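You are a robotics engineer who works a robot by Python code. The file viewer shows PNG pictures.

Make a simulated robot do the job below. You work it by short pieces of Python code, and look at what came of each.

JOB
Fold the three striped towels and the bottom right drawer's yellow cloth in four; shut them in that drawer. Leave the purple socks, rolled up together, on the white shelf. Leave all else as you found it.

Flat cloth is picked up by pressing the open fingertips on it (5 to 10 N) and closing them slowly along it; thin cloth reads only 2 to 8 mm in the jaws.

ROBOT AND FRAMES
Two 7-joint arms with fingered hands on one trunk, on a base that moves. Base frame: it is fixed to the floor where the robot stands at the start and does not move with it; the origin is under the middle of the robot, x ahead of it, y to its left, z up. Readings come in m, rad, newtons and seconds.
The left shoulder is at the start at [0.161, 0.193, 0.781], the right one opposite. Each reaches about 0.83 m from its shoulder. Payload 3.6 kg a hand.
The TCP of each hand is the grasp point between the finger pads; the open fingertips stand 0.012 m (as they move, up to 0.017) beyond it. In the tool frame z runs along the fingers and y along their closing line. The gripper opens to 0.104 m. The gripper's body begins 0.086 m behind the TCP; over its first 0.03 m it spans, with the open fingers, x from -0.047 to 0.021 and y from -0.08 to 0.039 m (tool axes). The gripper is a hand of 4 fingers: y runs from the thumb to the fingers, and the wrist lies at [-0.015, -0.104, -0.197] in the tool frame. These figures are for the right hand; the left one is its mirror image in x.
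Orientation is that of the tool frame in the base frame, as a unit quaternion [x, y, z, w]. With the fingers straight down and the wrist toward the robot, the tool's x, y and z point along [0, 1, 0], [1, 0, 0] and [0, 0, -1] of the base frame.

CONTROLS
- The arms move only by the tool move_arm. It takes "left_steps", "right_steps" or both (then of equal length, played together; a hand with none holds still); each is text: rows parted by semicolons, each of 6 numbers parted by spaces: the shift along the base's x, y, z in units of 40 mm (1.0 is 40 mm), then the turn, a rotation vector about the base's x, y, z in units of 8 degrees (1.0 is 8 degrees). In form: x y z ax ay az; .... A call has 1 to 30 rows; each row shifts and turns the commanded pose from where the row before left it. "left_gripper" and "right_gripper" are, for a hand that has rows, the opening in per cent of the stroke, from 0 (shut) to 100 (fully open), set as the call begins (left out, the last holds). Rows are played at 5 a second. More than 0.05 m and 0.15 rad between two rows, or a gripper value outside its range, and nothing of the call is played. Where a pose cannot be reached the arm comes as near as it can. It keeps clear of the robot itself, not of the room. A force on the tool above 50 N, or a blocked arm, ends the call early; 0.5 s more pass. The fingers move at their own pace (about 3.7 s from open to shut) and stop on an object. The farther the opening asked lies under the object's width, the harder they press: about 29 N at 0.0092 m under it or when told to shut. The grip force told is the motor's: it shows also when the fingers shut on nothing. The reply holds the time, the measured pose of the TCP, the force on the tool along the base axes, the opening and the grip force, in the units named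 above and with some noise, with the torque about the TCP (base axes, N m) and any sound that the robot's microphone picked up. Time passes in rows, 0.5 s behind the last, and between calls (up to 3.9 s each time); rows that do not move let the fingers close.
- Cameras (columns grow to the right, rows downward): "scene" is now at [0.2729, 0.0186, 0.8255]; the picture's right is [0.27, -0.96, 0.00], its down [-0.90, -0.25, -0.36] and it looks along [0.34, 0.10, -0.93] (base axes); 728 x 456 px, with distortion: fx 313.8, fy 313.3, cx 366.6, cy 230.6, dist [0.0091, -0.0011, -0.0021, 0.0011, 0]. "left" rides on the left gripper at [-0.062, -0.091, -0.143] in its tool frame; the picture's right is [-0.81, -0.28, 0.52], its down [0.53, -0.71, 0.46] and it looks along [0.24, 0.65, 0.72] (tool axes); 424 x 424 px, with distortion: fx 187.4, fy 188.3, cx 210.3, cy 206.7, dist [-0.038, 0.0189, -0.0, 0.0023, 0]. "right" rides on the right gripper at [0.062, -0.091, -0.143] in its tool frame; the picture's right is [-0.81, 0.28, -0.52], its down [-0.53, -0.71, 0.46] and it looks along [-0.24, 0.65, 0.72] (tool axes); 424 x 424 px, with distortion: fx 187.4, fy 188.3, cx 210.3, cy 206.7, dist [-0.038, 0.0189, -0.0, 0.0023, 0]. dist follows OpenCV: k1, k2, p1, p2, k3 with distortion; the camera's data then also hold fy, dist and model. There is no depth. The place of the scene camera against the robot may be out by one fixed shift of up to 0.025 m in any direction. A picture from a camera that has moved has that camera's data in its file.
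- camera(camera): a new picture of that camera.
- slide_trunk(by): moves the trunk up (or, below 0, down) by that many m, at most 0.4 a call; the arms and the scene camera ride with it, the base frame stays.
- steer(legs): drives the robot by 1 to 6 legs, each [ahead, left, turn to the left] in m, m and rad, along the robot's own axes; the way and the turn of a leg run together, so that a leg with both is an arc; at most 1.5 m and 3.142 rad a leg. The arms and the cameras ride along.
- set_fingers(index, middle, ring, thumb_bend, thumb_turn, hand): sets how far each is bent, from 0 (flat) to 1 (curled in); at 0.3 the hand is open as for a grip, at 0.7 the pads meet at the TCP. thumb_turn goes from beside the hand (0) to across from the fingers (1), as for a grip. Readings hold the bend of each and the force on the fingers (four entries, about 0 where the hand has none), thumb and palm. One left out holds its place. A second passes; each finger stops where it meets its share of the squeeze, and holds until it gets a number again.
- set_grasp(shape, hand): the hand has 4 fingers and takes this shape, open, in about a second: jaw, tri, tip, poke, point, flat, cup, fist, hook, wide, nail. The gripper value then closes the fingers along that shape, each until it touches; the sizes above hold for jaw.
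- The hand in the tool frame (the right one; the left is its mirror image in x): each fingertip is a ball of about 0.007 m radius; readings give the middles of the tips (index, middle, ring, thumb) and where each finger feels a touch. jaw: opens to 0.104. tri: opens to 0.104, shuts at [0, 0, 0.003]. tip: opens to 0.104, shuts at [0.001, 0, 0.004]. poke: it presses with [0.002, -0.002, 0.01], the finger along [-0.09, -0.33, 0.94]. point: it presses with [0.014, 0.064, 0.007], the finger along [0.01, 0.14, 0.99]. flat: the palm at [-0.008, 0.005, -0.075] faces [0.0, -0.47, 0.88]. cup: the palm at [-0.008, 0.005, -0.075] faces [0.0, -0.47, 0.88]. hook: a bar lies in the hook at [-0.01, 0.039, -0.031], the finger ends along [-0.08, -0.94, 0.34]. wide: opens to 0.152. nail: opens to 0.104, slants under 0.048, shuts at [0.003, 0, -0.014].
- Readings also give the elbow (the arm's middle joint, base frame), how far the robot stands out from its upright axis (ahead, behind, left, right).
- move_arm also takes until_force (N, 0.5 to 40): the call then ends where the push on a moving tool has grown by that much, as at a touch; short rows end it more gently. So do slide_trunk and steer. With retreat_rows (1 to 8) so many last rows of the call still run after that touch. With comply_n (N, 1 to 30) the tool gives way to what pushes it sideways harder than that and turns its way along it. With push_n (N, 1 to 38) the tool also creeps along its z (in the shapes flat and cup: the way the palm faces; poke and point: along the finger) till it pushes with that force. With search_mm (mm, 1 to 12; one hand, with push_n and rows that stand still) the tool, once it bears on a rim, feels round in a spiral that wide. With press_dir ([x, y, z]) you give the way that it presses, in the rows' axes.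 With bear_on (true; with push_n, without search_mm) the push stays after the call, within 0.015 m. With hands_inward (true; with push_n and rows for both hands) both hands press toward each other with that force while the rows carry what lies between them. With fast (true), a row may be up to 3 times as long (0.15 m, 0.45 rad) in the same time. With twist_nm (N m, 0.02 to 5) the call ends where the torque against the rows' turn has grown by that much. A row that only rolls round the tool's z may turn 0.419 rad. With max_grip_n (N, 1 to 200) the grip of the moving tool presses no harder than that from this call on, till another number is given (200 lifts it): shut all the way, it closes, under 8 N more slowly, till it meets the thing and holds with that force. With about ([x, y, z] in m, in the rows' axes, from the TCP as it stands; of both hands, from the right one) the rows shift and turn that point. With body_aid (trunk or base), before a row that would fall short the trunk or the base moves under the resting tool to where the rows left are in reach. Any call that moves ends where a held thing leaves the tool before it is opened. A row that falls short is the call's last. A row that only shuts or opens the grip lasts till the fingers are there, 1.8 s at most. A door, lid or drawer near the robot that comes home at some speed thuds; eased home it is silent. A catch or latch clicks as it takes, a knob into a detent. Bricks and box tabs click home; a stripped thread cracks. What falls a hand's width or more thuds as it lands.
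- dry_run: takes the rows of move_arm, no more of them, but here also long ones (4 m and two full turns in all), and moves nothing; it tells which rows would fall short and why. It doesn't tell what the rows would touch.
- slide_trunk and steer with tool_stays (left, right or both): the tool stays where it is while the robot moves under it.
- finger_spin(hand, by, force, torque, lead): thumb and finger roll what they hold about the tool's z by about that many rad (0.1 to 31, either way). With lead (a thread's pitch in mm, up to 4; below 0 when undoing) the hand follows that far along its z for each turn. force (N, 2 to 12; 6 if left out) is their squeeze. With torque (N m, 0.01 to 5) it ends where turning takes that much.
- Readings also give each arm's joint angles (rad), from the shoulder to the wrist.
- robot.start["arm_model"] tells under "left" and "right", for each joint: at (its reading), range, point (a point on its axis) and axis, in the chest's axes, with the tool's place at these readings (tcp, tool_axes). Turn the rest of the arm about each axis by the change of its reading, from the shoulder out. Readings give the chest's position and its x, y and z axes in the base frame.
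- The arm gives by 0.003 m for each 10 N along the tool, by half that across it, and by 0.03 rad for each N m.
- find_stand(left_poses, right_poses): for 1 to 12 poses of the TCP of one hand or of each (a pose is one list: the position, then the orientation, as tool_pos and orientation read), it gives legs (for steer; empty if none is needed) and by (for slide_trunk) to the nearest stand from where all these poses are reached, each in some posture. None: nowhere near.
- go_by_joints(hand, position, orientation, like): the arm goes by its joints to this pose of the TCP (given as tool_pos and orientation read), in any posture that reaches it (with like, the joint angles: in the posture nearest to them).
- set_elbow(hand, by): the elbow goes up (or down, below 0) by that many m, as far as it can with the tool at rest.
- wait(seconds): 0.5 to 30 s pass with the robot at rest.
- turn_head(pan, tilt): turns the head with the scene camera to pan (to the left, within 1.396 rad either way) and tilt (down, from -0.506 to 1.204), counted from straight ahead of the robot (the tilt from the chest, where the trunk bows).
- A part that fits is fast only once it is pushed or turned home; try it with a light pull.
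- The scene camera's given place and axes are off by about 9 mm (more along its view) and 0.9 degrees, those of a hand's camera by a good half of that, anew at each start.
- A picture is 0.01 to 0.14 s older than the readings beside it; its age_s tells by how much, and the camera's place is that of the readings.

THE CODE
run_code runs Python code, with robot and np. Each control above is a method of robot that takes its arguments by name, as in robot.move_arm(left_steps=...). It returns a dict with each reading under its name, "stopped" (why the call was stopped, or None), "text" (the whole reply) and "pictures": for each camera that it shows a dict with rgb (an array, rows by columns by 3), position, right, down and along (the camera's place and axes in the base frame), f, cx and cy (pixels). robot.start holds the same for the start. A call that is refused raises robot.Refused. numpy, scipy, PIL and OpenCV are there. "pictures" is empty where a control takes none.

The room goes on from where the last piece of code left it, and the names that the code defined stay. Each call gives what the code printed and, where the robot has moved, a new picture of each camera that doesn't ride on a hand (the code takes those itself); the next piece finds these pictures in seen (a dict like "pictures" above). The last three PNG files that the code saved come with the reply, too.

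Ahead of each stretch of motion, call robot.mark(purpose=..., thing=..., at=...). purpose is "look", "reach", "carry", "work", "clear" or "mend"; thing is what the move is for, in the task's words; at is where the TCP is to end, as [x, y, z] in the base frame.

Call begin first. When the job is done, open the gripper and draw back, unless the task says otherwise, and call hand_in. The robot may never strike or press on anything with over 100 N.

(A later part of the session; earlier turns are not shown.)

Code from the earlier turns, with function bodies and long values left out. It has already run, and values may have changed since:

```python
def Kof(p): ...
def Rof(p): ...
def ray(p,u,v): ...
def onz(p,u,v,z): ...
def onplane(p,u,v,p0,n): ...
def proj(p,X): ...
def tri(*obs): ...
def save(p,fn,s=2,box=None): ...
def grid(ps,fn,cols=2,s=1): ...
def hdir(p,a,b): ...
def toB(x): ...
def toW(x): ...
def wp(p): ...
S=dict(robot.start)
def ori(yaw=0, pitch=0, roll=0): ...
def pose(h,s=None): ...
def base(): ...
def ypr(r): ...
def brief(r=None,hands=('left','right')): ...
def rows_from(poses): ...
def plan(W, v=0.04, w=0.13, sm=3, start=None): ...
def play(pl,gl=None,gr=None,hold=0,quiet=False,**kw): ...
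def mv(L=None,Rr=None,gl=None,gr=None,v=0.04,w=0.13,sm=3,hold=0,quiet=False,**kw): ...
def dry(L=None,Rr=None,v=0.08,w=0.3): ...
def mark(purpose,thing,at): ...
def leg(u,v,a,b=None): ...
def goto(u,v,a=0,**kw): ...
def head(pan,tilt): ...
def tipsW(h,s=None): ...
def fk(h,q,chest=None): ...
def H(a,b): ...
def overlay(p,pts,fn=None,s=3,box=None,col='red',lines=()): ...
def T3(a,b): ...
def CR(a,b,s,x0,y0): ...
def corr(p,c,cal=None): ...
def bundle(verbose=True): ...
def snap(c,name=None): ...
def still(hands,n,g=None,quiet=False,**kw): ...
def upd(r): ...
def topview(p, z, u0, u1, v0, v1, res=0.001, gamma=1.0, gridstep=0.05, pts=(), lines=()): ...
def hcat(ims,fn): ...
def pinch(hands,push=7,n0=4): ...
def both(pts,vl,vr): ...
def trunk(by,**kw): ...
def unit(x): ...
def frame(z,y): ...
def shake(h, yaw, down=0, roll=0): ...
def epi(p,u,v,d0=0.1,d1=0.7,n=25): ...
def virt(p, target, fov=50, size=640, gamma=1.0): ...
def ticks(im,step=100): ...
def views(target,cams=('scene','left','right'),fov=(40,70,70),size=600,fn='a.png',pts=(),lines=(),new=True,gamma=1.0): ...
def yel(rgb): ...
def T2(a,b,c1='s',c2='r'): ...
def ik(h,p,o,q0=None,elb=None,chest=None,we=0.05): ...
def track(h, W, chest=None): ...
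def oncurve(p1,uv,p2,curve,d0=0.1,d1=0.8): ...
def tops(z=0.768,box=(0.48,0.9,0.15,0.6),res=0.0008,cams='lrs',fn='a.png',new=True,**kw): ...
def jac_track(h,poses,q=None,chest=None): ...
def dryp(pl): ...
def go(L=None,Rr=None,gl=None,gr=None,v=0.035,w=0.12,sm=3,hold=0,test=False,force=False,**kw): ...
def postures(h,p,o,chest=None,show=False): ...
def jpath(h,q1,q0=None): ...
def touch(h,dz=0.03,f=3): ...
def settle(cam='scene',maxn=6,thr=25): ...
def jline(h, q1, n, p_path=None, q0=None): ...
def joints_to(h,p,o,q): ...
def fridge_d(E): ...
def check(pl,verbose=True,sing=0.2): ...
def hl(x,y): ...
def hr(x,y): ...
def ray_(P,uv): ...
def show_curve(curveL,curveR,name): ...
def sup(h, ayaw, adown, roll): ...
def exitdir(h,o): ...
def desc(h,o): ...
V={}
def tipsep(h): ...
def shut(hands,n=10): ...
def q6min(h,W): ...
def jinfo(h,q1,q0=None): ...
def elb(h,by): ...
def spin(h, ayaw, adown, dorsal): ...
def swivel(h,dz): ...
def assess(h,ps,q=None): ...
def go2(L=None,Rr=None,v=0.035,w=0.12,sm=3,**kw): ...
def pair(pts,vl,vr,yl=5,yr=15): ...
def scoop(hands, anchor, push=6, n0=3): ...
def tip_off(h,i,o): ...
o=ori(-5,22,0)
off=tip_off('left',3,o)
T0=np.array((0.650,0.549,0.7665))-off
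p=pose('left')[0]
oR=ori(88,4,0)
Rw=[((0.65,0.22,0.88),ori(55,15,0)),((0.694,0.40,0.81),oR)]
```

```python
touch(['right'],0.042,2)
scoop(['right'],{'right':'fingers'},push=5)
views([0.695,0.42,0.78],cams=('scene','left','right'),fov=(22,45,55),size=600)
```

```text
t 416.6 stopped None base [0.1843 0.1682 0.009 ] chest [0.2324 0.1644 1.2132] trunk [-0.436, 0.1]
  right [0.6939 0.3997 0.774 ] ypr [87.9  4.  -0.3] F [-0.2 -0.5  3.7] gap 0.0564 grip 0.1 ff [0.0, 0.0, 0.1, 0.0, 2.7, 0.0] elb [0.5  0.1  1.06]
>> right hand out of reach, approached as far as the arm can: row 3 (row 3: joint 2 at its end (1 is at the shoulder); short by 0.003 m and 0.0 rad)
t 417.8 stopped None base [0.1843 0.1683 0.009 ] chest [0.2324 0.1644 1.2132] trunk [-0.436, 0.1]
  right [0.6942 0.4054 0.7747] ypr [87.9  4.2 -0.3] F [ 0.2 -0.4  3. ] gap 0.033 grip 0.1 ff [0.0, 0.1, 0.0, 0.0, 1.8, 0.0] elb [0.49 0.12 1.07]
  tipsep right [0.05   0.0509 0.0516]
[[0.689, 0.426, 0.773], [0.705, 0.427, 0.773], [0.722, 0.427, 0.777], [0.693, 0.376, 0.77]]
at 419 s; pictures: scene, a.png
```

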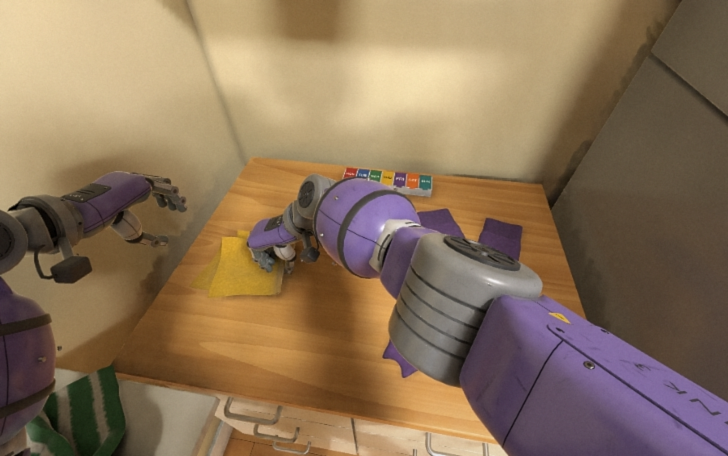

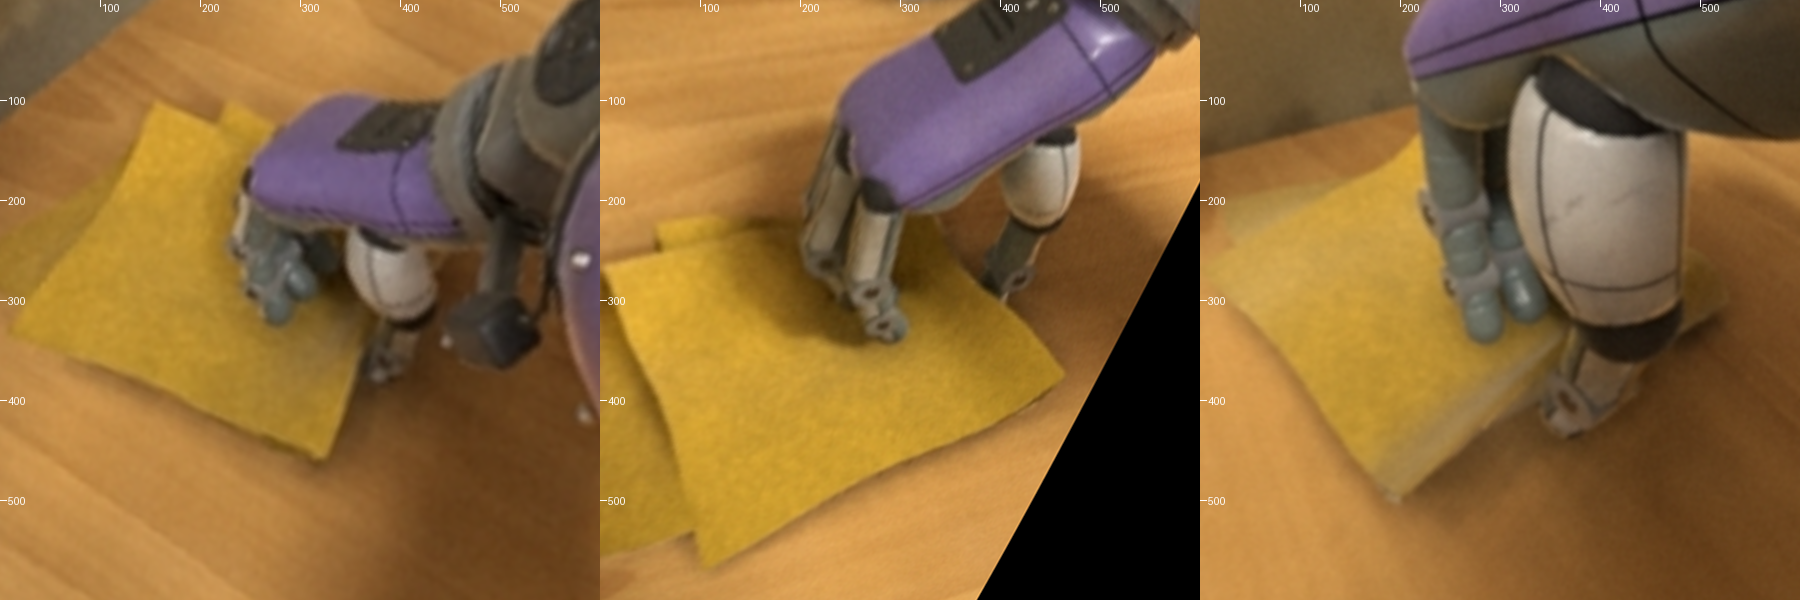

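```python
p,o=pose('right'); print(S['right_joint angles'])
n=6; pl={'right':[(p+np.array([0,0.012,0])*i/n,ori(88-3*i/n,4+5*i/n,0)) for i in range(n+1)]}
print(dryp(pl))
r=play(pl,gr=0,hold=5,push_n=4,max_grip_n=200); print(tipsep('right'),np.round(tipsW('right'),3).tolist())
views([0.695,0.42,0.78],cams=('scene','left','right'),fov=(22,45,55),size=600)
```

```text
[1.475, -0.391, -1.347, 0.335, 1.679, -0.808, -1.138]
True
t 422.3 stopped None base [0.1843 0.1683 0.009 ] chest [0.2324 0.1643 1.2132] trunk [-0.436, 0.1]
  right [0.6936 0.4172 0.7759] ypr [85.   8.9 -0.2] F [ 1.2 -0.6  4. ] gap 0.0 grip 28.8 ff [0.0, 0.0, 0.1, 0.0, 0.0, 0.2] elb [0.5  0.1  1.06]
[0.015  0.0146 0.0151] [[0.688, 0.418, 0.773], [0.705, 0.416, 0.774], [0.72, 0.415, 0.776], [0.693, 0.402, 0.772]]
at 422 s; pictures: scene, a.png
```

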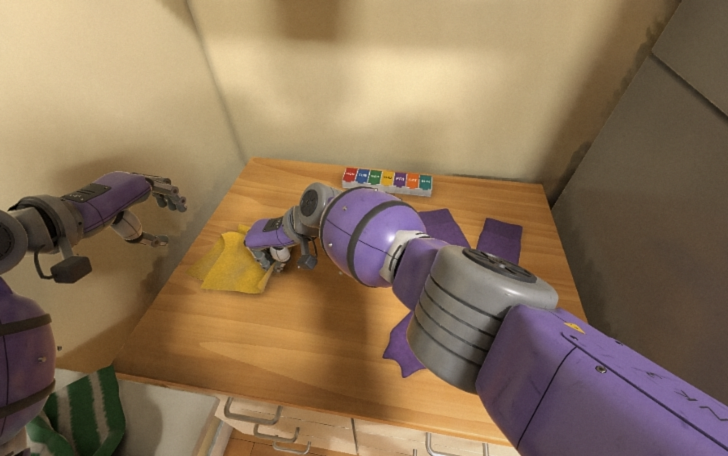

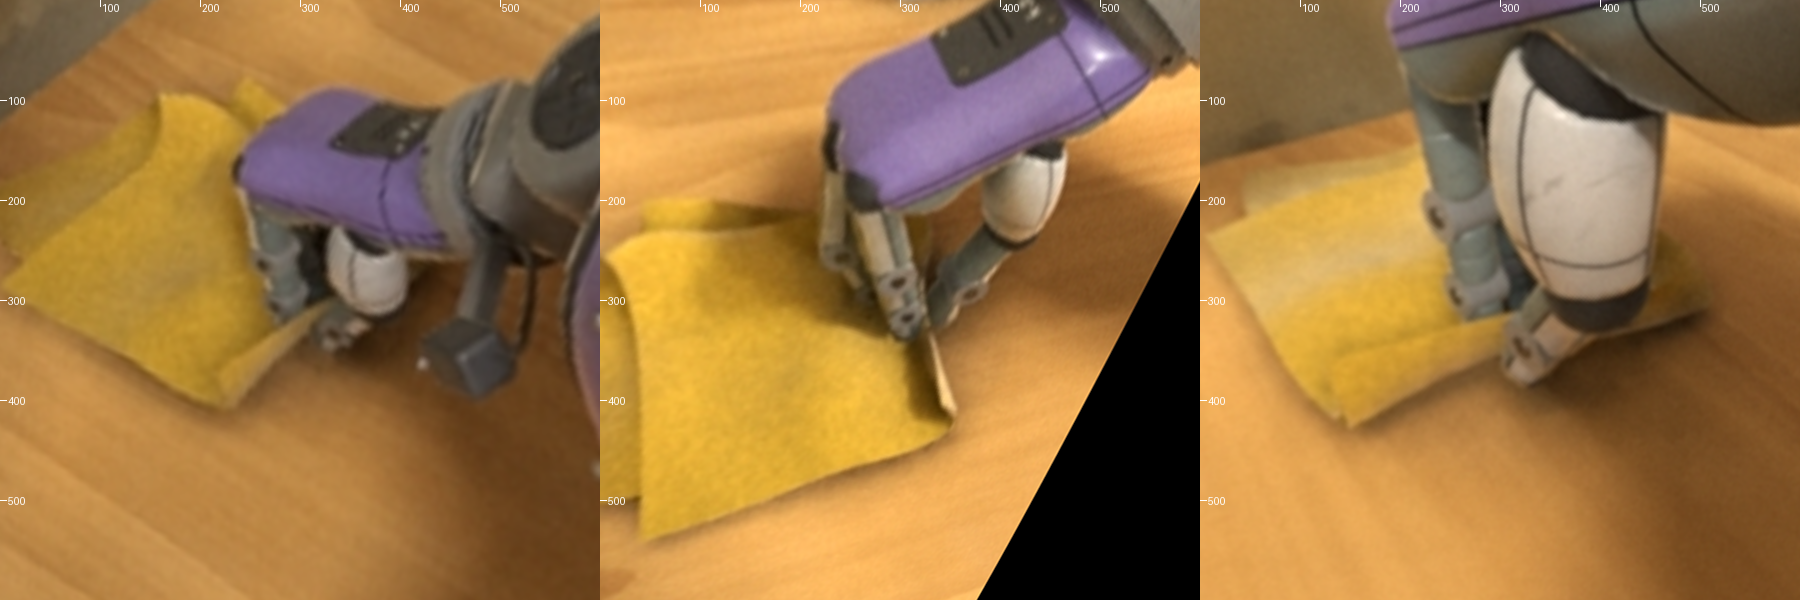

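```python
views([0.64,0.41,0.772],cams=('scene','left','right'),fov=(10,22,22),size=560)
tops(0.770,box=(0.58,0.82,0.32,0.60),res=0.0005,cams='sl',fn='b.png')
```

```text
at 422 s; pictures: a.png, b.png
```

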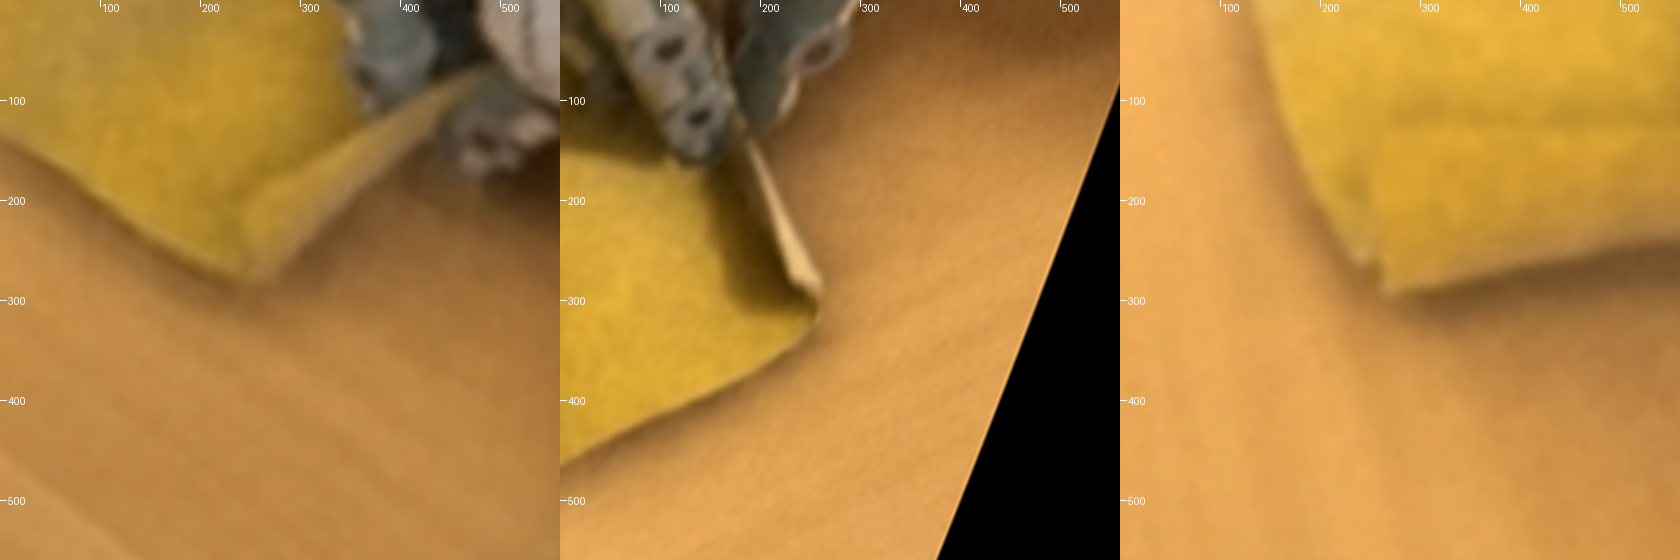

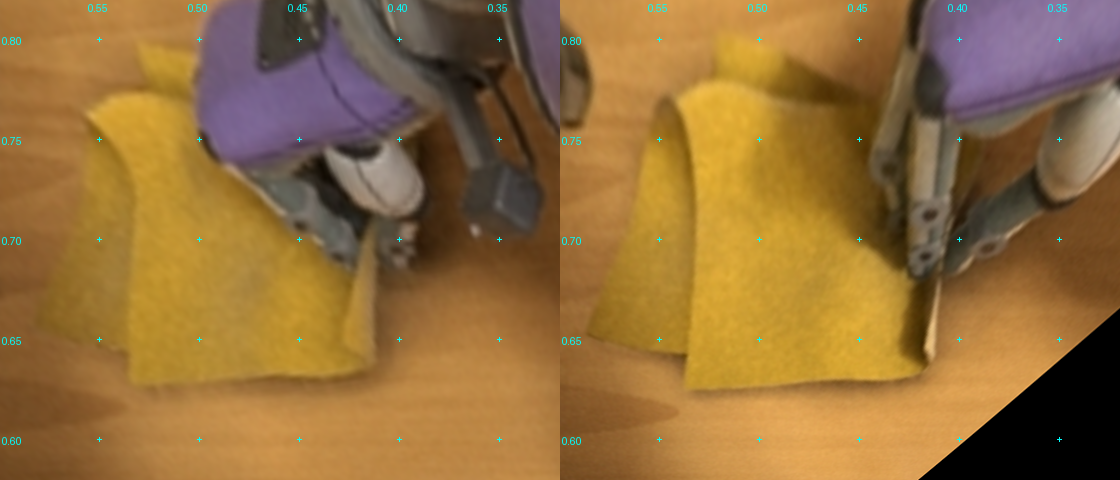

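```python
mark('carry','yellow cloth',(0.445,0.29,0.78))
Rw=[((0.694,0.395,0.786),ori(84,10,0)),((0.683,0.35,0.786),ori(66,12,0)),((0.65,0.312,0.786),ori(42,14,0)),((0.60,0.294,0.786),ori(18,15,0)),((0.575,0.292,0.786),ori(8,15,0))]
go2(Rr=Rw,v=0.014,w=0.1)
print(tipsep('right'))
tops(0.770,box=(0.50,0.80,0.17,0.47),res=0.0005,cams='slr',fn='b.png')
```

```text
r q [ 0.76  0.07 -1.3   1.8  -0.5  -1.45  1.18] |q6|>0.49 m j2 0.11 elb [ 0.36 -0.02  0.91] fr 0.16 
t 426.2 stopped None base [0.1843 0.1682 0.009 ] chest [0.2322 0.1645 1.214 ] trunk [-0.436, 0.1]
  right [0.5746 0.2915 0.7853] ypr [ 8. 15. -0.] F [ 0.5 -0.8  1.1] gap 0.0 grip 28.2 ff [0.0, 0.1, 0.0, 0.0, 0.0, 0.0] elb [ 0.36 -0.02  0.91]
[0.015  0.0142 0.0152]
at 426 s; pictures: scene, b.png
```

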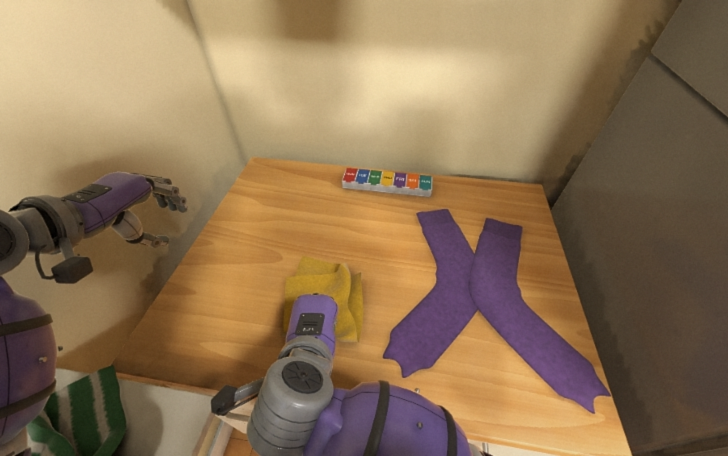

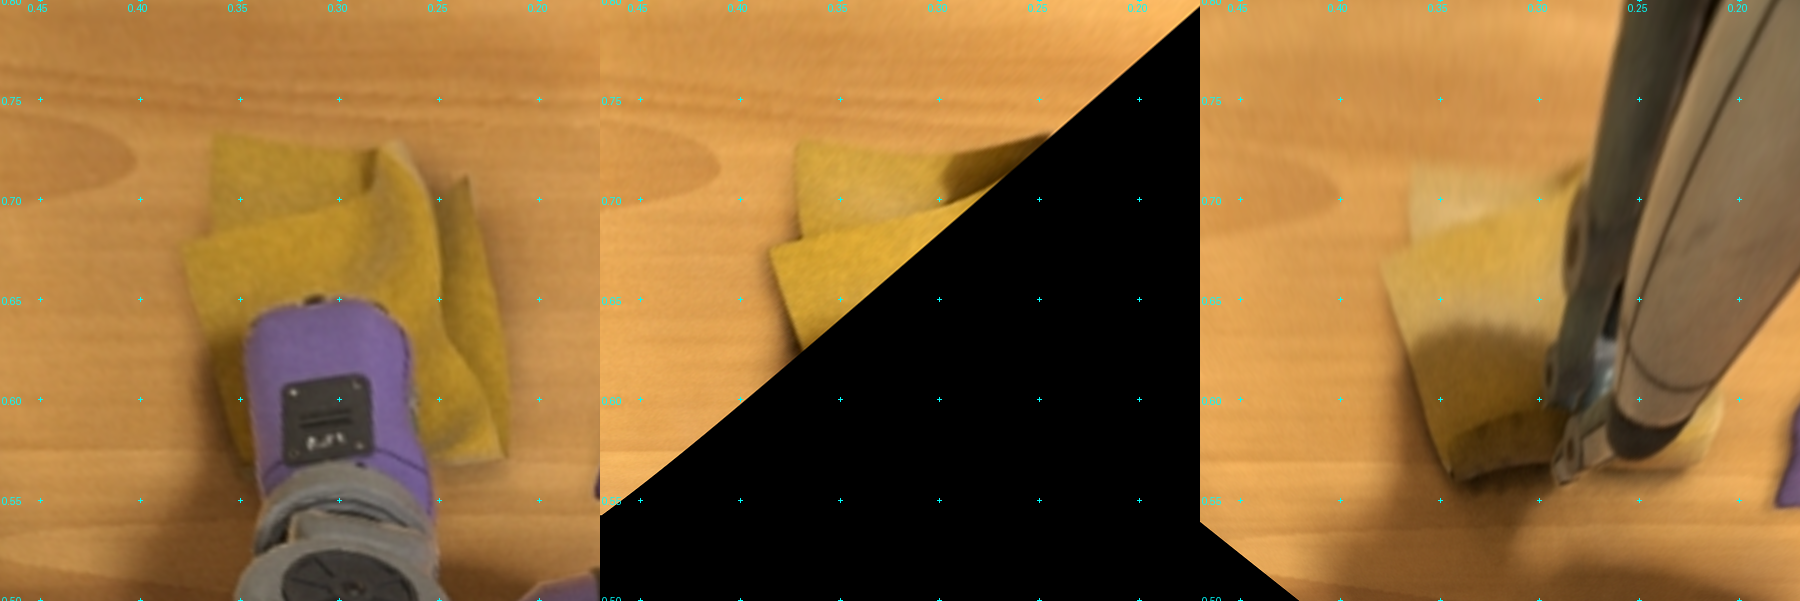

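```python
trunk(0.09,tool_stays='right')
```

```text
t 428.4 stopped None base [0.1843 0.1682 0.009 ] chest [0.1812 0.1643 1.3075] trunk [-0.526, 0.01]
  left [0.65   0.5295 1.0186] ypr [-4.8 22.2  0.1] F [ 0.2 -0.1  0.1] gap 0.0416 grip 0.0 ff [0.1, 0.1, 0.0, 0.1, 0.0, 0.1] elb [0.21 0.55 1.06]
  right [0.5739 0.2923 0.7841] ypr [ 8.  14.9  0.1] F [ 0.8 -0.8  1.1] gap 0.0 grip 29.1 ff [0.1, 0.1, 0.0, 0.0, 0.0, 0.1] elb [ 0.34 -0.01  1.02]
[0.51, 0.26, 0.46, 0.26] [0.9767, 0.1389, -0.1637]
at 428 s; pictures: scene
```

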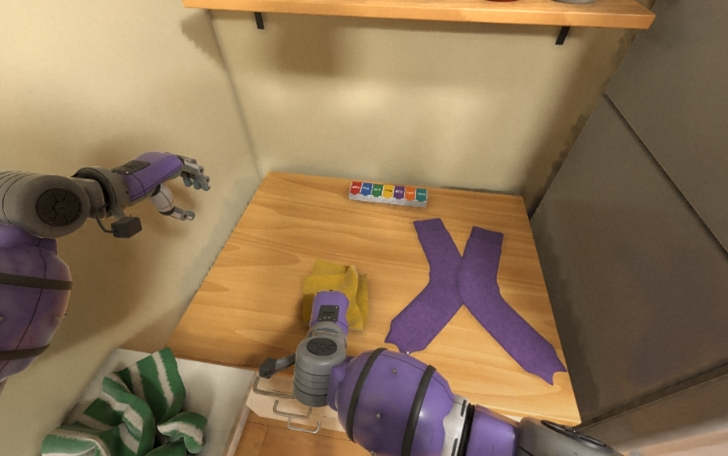

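```python
goto(0.062,0.168,0.0)
p,o=pose('right')
mark('clear','yellow cloth',(0.40,0.27,0.86))
go2(Rr=[((0.448,0.292,0.776),ori(6,38,0))],v=0.01,w=0.1,test=True)
head(0.35,1.0)
views([0.50,0.29,0.77],cams=('scene','right'),fov=(30,70),size=600)
```

```text
t 430.1 stopped None base [ 0.065  0.163 -0.002] chest [0.0559 0.1652 1.3076] trunk [-0.526, 0.01]
  left [0.5276 0.5266 1.0196] ypr [-5.1 22.3 -0. ] F [ 0.2 -0.5  0.5] gap 0.0416 grip 0.0 ff [0.0, 0.0, 0.0, 0.0, 0.0, 0.0] elb [0.09 0.55 1.06]
  right [0.4508 0.2896 0.785 ] ypr [ 7.5 14.9  0.1] F [ 0.2 -0.3  0.9] gap 0.0 grip 29.1 ff [0.2, 0.1, 0.0, 0.0, 0.0, 0.1] elb [ 0.21 -0.01  1.02]
  r q [ 0.52 -0.04 -1.54  1.05 -1.06 -1.18  1.94] |q6|>1.13 m j2 0.36 elb [0.18 0.01 1.01] fr 0.31 
test True True
at 431 s; pictures: scene, a.png
```

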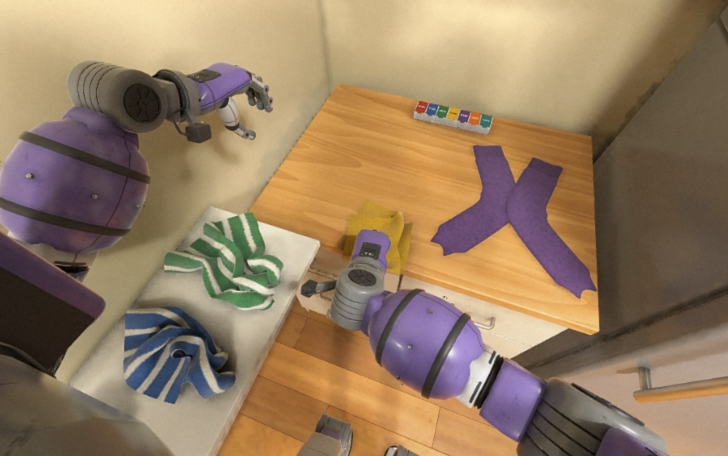

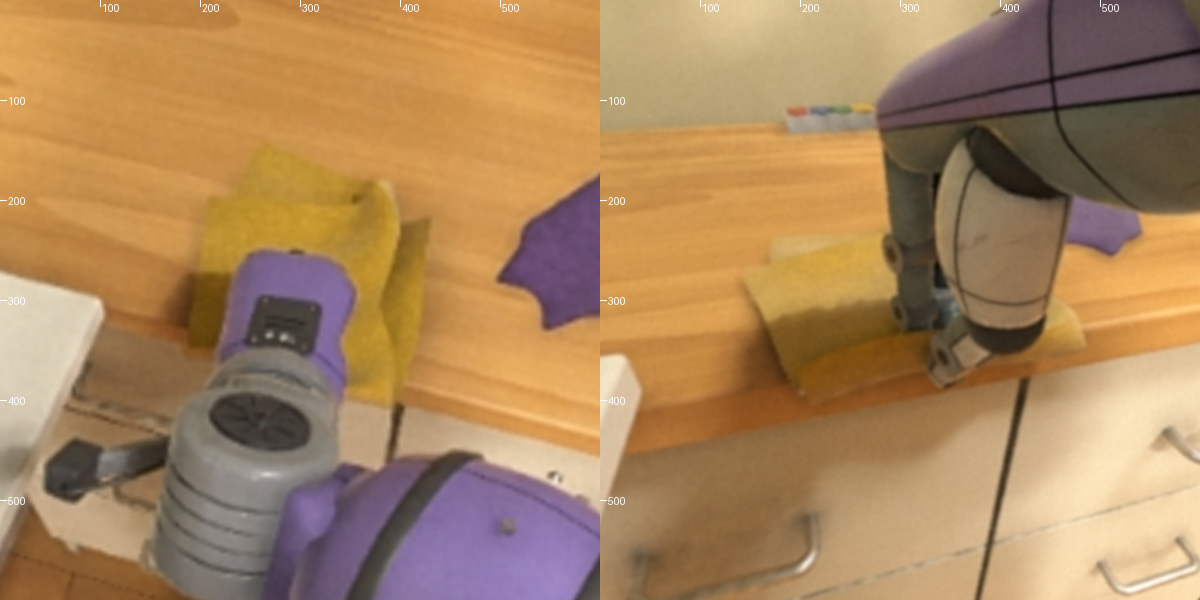

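```python
go2(Rr=[((0.446,0.290,0.777),ori(6,40,0))],v=0.01,w=0.12)
still(['right'],4,g=35,quiet=True)
Rw=[((0.40,0.285,0.785),ori(6,42,0)),((0.42,0.20,0.92),sup('right',15,28,30))]
Lw=[((0.50,0.53,1.02),ori(-5,18,0)),((0.46,0.52,1.00),ori(0,8,0))]
go2(L=Lw,Rr=Rw,v=[0.02,0.035])
tops(0.770,box=(0.38,0.68,0.17,0.45),res=0.0005,cams='s',fn='b.png')
views([0.35,0.55,0.82],cams=('scene','left','right'),fov=(36,90,60),size=620)
```

```text
r q [ 0.51 -0.04 -1.55  1.03 -1.1  -1.2   1.98] |q6|>1.13 m j2 0.36 elb [0.18 0.01 1.01] fr 0.31 
t 433.0 stopped None base [ 0.0646  0.163  -0.002 ] chest [0.0565 0.1651 1.3076] trunk [-0.526, 0.01]
  right [0.446  0.2898 0.7776] ypr [ 6.1 39.8 -0.1] F [0.3 0.1 1.9] gap 0.0 grip 29.7 ff [0.0, 0.0, 0.1, 0.0, 0.0, 0.1] elb [0.18 0.01 1.01]
  l q [ 0.    0.65  0.33  2.17  0.67 -1.29  0.14] |q6|>1.01 m j4 0.34 elb [0.07 0.56 1.06] vmax 0.56 zmin 1.06 
  r q [ 0.5   0.51 -1.3   2.11 -0.53 -1.21  1.75] |q6|>1.21 m j2 0.37 elb [ 0.18 -0.16  1.04] fr 0.23 
t 437.8 stopped None base [ 0.0646  0.163  -0.002 ] chest [0.0564 0.1651 1.3077] trunk [-0.526, 0.01]
  left [0.4598 0.5196 1.0004] ypr [-0.1  7.9 -0.2] F [-0.1  0.2  0. ] gap 0.0416 grip 0.0 ff [0.0, 0.1, 0.0, 0.0, 0.1, 0.0] elb [0.07 0.56 1.06]
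  right [0.4206 0.2003 0.9188] ypr [-0.1 21.5 26.2] F [-0.5  0.8  2.3] gap 0.0372 grip 0.1 ff [0.1, 0.1, 0.1, 0.1, 0.0, 0.0] elb [ 0.18 -0.16  1.04]
at 438 s; pictures: scene, b.png, a.png
```

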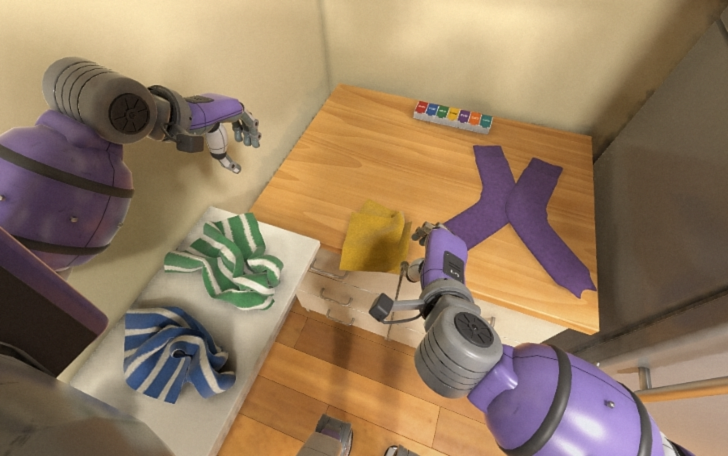

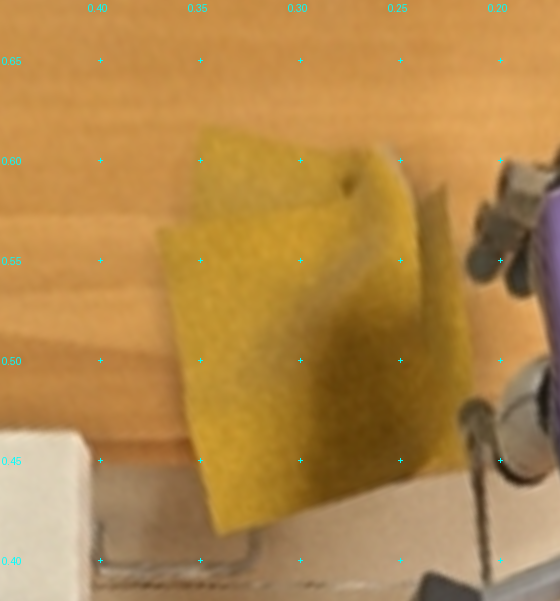

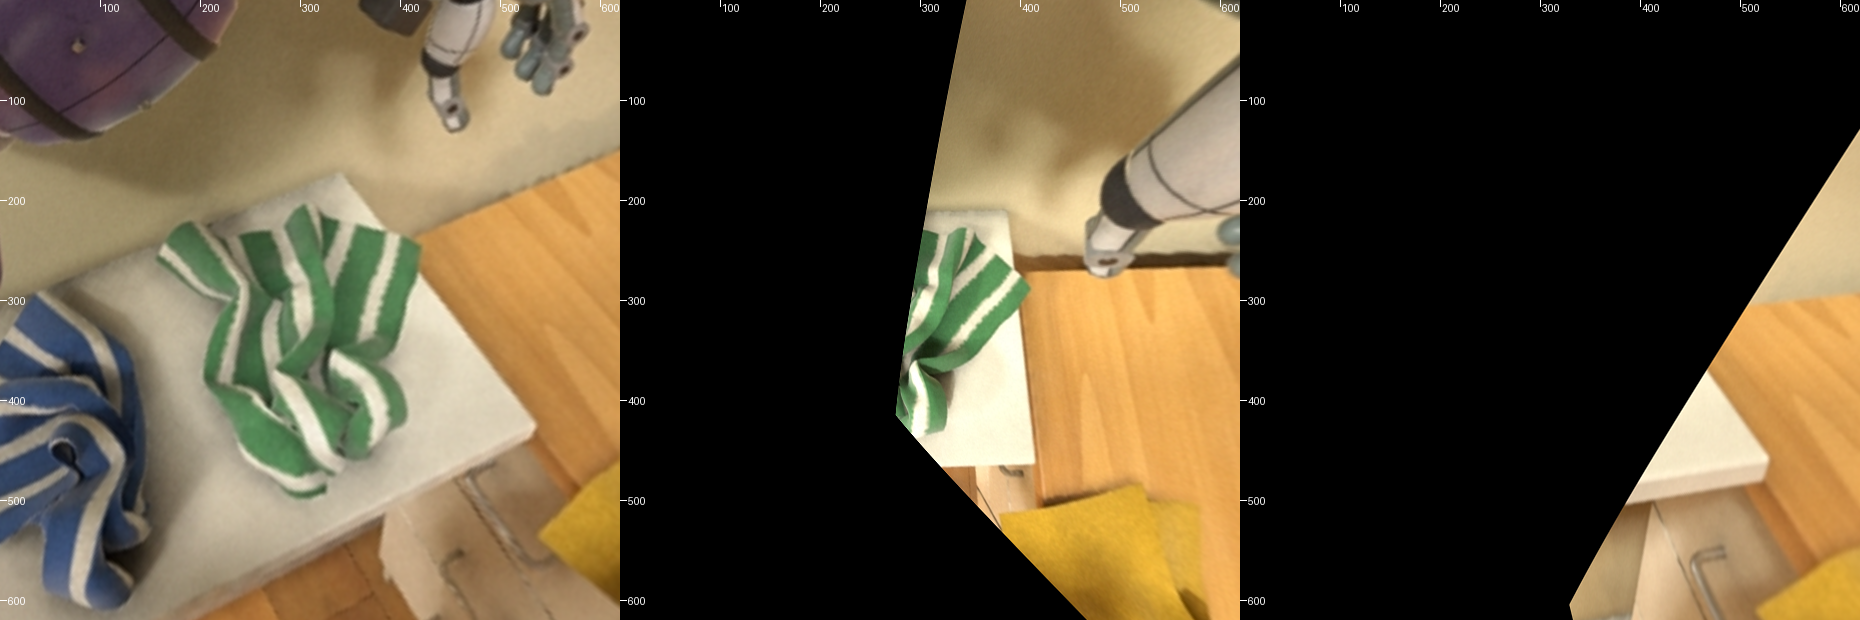

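```python
views([0.42,0.58,0.81],cams=('scene','left'),fov=(18,50),size=800,new=False)
```

```text
at 438 s; pictures: a.png
```

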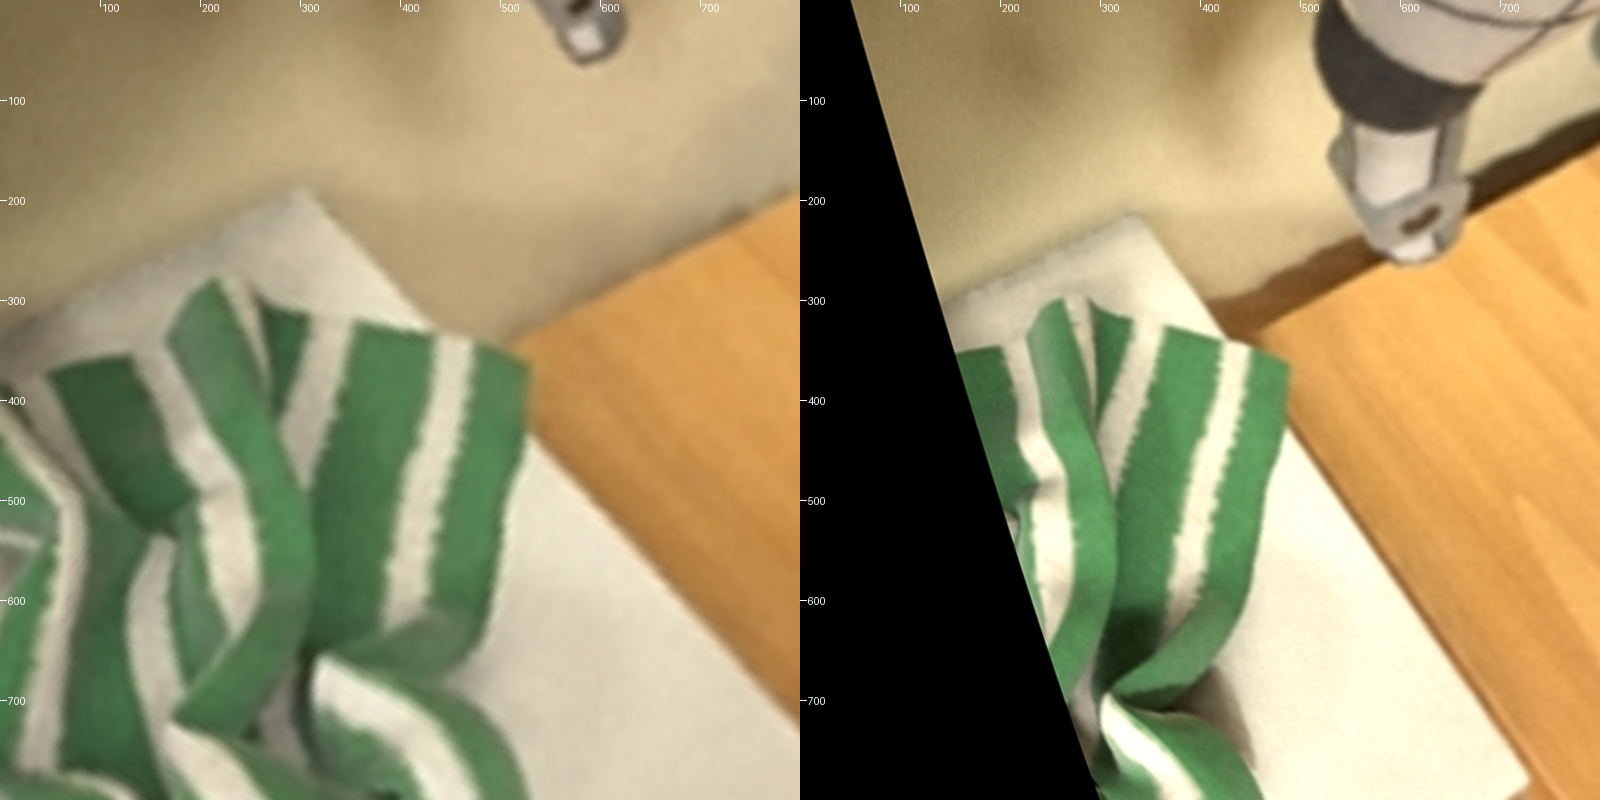

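```python
for n_,a,b in [('corner',(532,367),(491,366)),('stripe1',(457,338),(438,342)),('stripe2',(333,317),(349,321)),('peak',(222,278),(266,299)),('shelf back',(302,187),(337,211)),('kink',(315,655),(305,695))]:
    print(n_,tri((V['s'],*a),(V['l'],*b)))
for q in [(527,430),(500,540),(490,620)]:
    print(q,oncurve(V['s'],q,V['l'],[(491,366),(487,430),(468,490),(455,560),(440,615),(400,670)])[:1])
```

```text
corner (array([0.4661, 0.5784, 0.7957]), [0.0014, 0.0014])
stripe1 (array([0.4509, 0.597 , 0.8016]), [0.0015, 0.0015])
stripe2 (array([0.422 , 0.622 , 0.8068]), [0.0017, 0.0017])
peak (array([0.3927, 0.6354, 0.8305]), [0.0012, 0.0012])
shelf back (array([0.4448, 0.6746, 0.806 ]), [0.0014, 0.0014])
kink (array([0.3362, 0.4945, 0.8509]), [0.0001, 0.0001])
(527, 430) [(array([0.4681, 0.5792, 0.7632]), np.float64(0.6))]
(500, 540) [(array([0.4271, 0.5375, 0.7827]), np.float64(0.1))]
(490, 620) [(array([0.4122, 0.5211, 0.773 ]), np.float64(0.1))]
at 438 s; pictures: none, as the robot has not moved
```

```python
def tcp_from(T,d,th,yaw=0,zt=0.004):
    o=ori(yaw,-th,0); M=o.as_matrix(); return np.array(T)+M[:,1]*d/2-M[:,2]*zt,o
p0,o0=tcp_from((0.426,0.575,0.8125),0.067,32)
print(np.round(p0,3))
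mark('reach','green striped towel',p0)
go2(L=[(p0+[0.0,-0.01,0.09],ori(0,-22,0)),(p0+[0,0,0.018],o0)],gl=51,v=[0.035,0.02])
print(np.round(tipsW('left'),3))
views([0.45,0.578,0.805],cams=('scene','left'),fov=(16,60),size=640,pts=[t-[0,0,0.018] for t in tipsW('left')])
```

```text
[0.457 0.575 0.798]
  l q [ 0.51  0.65 -0.17  1.19  0.68 -1.43 -0.1 ] |q6|>1.31 m j4 0.38 elb [0.19 0.54 1.08] vmax 0.57 zmin 1.06 
t 440.2 stopped None base [ 0.0646  0.163  -0.002 ] chest [0.0565 0.1651 1.3077] trunk [-0.526, 0.01]
  left [0.457  0.5754 0.8162] ypr [ -0.1 -32.1   0.2] F [-0.7  0.4 -0.4] gap 0.0515 grip 0.1 ff [0.0, 0.1, 0.0, 0.1, 0.1, 0.0] elb [0.19 0.54 1.08]
[[0.484 0.569 0.795]
 [0.484 0.586 0.795]
 [0.486 0.602 0.797]
 [0.426 0.576 0.832]]
at 440 s; pictures: scene, a.png
```

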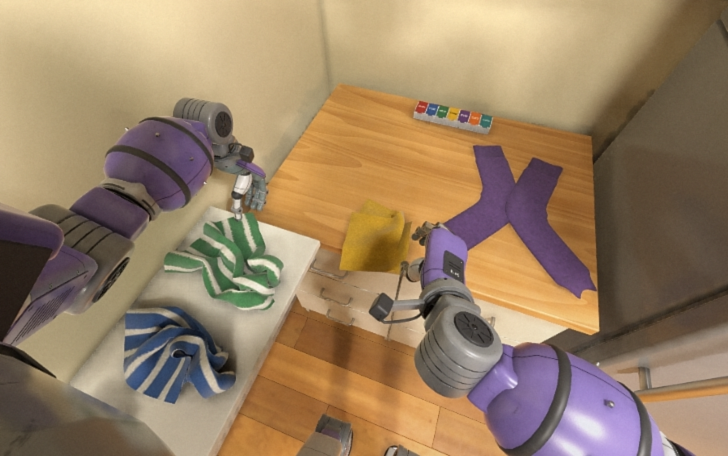

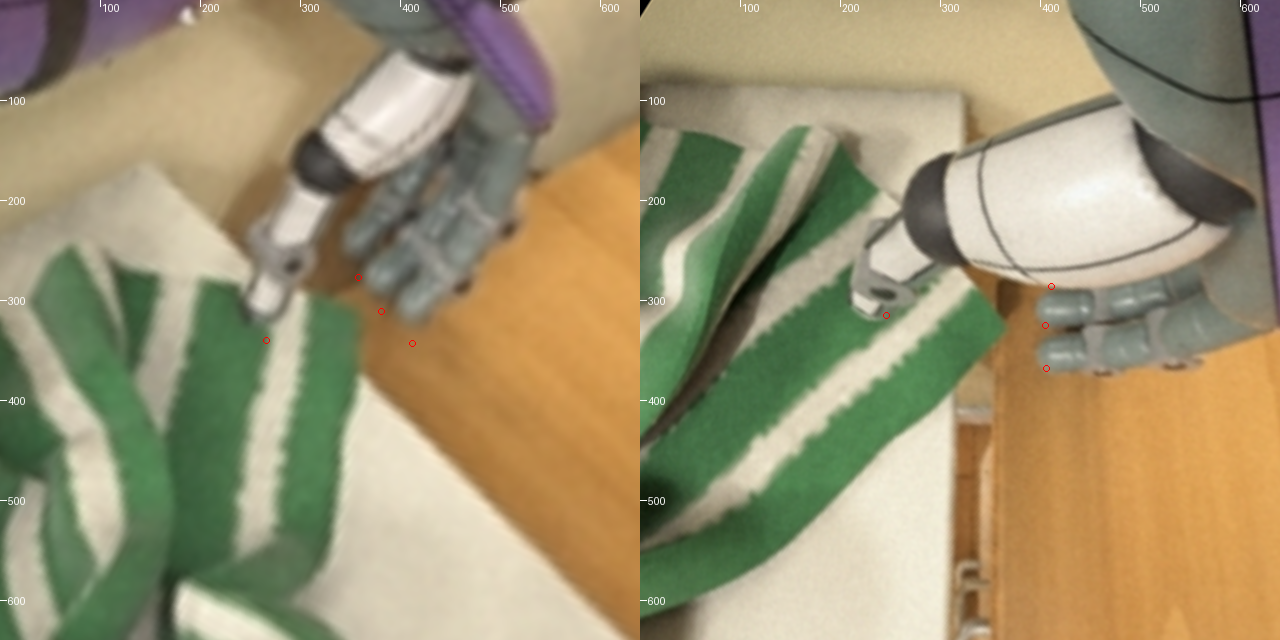

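```python
touch(['left'],0.024,1.5); T=tipsW('left')[3].copy(); print(np.round(tipsW('left'),3).tolist(),S['left_finger forces'])
def edge_scoop(h,T,yaw=0,d0=0.067):
    sched=[(0,32,0),(1,34,0),(2,35,0),(3,35,0),(4,32,.001),(5,26,.002),(6,18,.004),(7,10,.006),(8,4,.008),(9,0,.010),(10,0,.010)]
    f=np.array([np.cos(np.radians(yaw)),np.sin(np.radians(yaw)),0])
    ps=[pose(h)]+[tcp_from(T+f*du+[0,0,0.0005*i/3],max(0.016,d0-0.0056*i),th,yaw) for i,th,du in sched[1:]]
    pl={h:ps}; assert check(pl) and dryp(pl)
    r=play(pl,gl=0 if h=='left' else None,gr=0 if h=='right' else None,hold=3,max_grip_n=200)
    print(tipsep(h),np.round(tipsW(h),3).tolist())
edge_scoop('left',T)
views([0.445,0.578,0.81],cams=('scene','left'),fov=(16,60),size=640)
```

```text
[[0.484, 0.569, 0.771], [0.483, 0.586, 0.772], [0.486, 0.602, 0.774], [0.426, 0.575, 0.809]] [0.1, 0.1, 0.0, 0.1, 0.0, 0.0]
  l q [-0.04  0.65  0.14  1.62  0.73 -0.85 -0.1 ] |q6|>0.84 m j6 0.59 elb [0.06 0.55 1.06] vmax 0.56 zmin 1.06 
t 445.2 stopped None base [ 0.0646  0.163  -0.002 ] chest [0.0564 0.165  1.3077] trunk [-0.526, 0.01]
  left [0.4446 0.575  0.8146] ypr [-0.1 -0.1 -0.1] F [ 2.8 -1.1  0.6] gap 0.0 grip 29.3 ff [0.0, 0.0, 0.0, 0.0, 0.0, 0.0] elb [0.06 0.55 1.06]
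[0.0073 0.0041 0.0033] [[0.449, 0.567, 0.809], [0.445, 0.585, 0.809], [0.445, 0.602, 0.815], [0.441, 0.575, 0.811]]
at 446 s; pictures: scene, a.png
```

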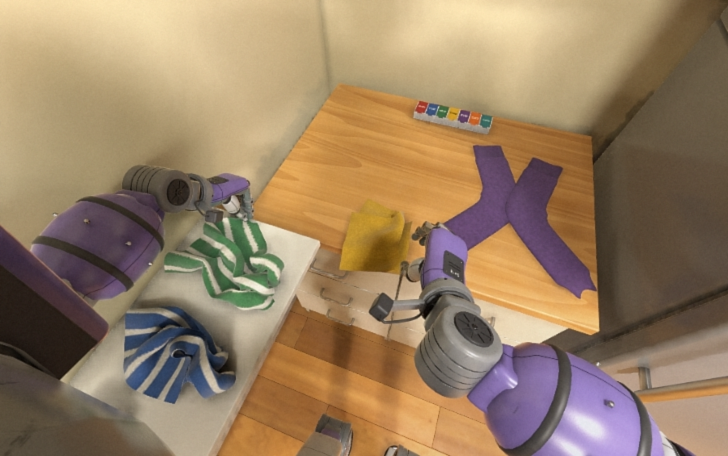

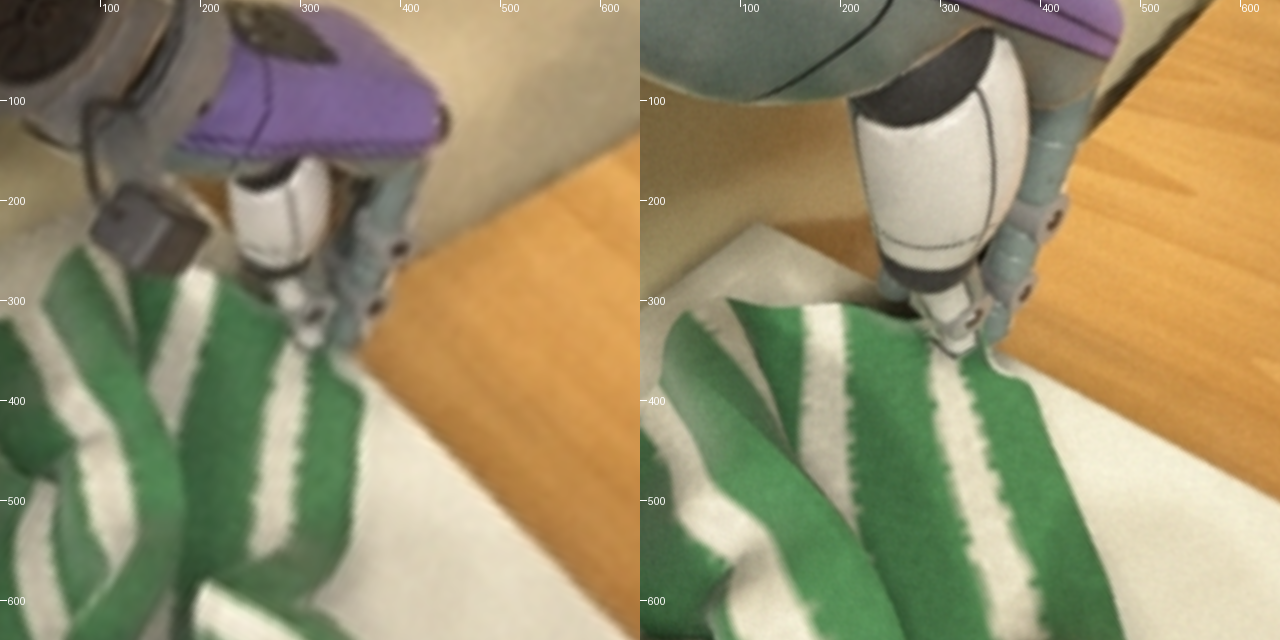

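```python
mark('carry','green striped towel',(0.74,0.30,1.19))
go2(L=[((0.445,0.565,0.87),ori(0,0,0)),((0.47,0.52,1.0),ori(0,3,0))],v=0.025)
print(tipsep('left'))
views([0.44,0.54,0.92],cams=('scene','left'),fov=(36,80),size=640)
```

```text
l q [ 0.09  0.77  0.22  2.1   0.71 -1.34  0.23] |q6|>0.87 m j4 0.41 elb [0.09 0.58 1.08] vmax 0.58 zmin 1.06 
t 448.3 stopped None base [ 0.0646  0.163  -0.002 ] chest [0.0565 0.1651 1.3077] trunk [-0.526, 0.01]
  left [0.4695 0.5201 0.9995] ypr [0.1 3.1 0.3] F [-0.1  0.2 -0.7] gap 0.0 grip 28.7 ff [0.1, 0.0, 0.0, 0.0, 0.1, 0.0] elb [0.09 0.58 1.09]
[0.0081 0.0052 0.0028]
at 449 s; pictures: scene, a.png
```

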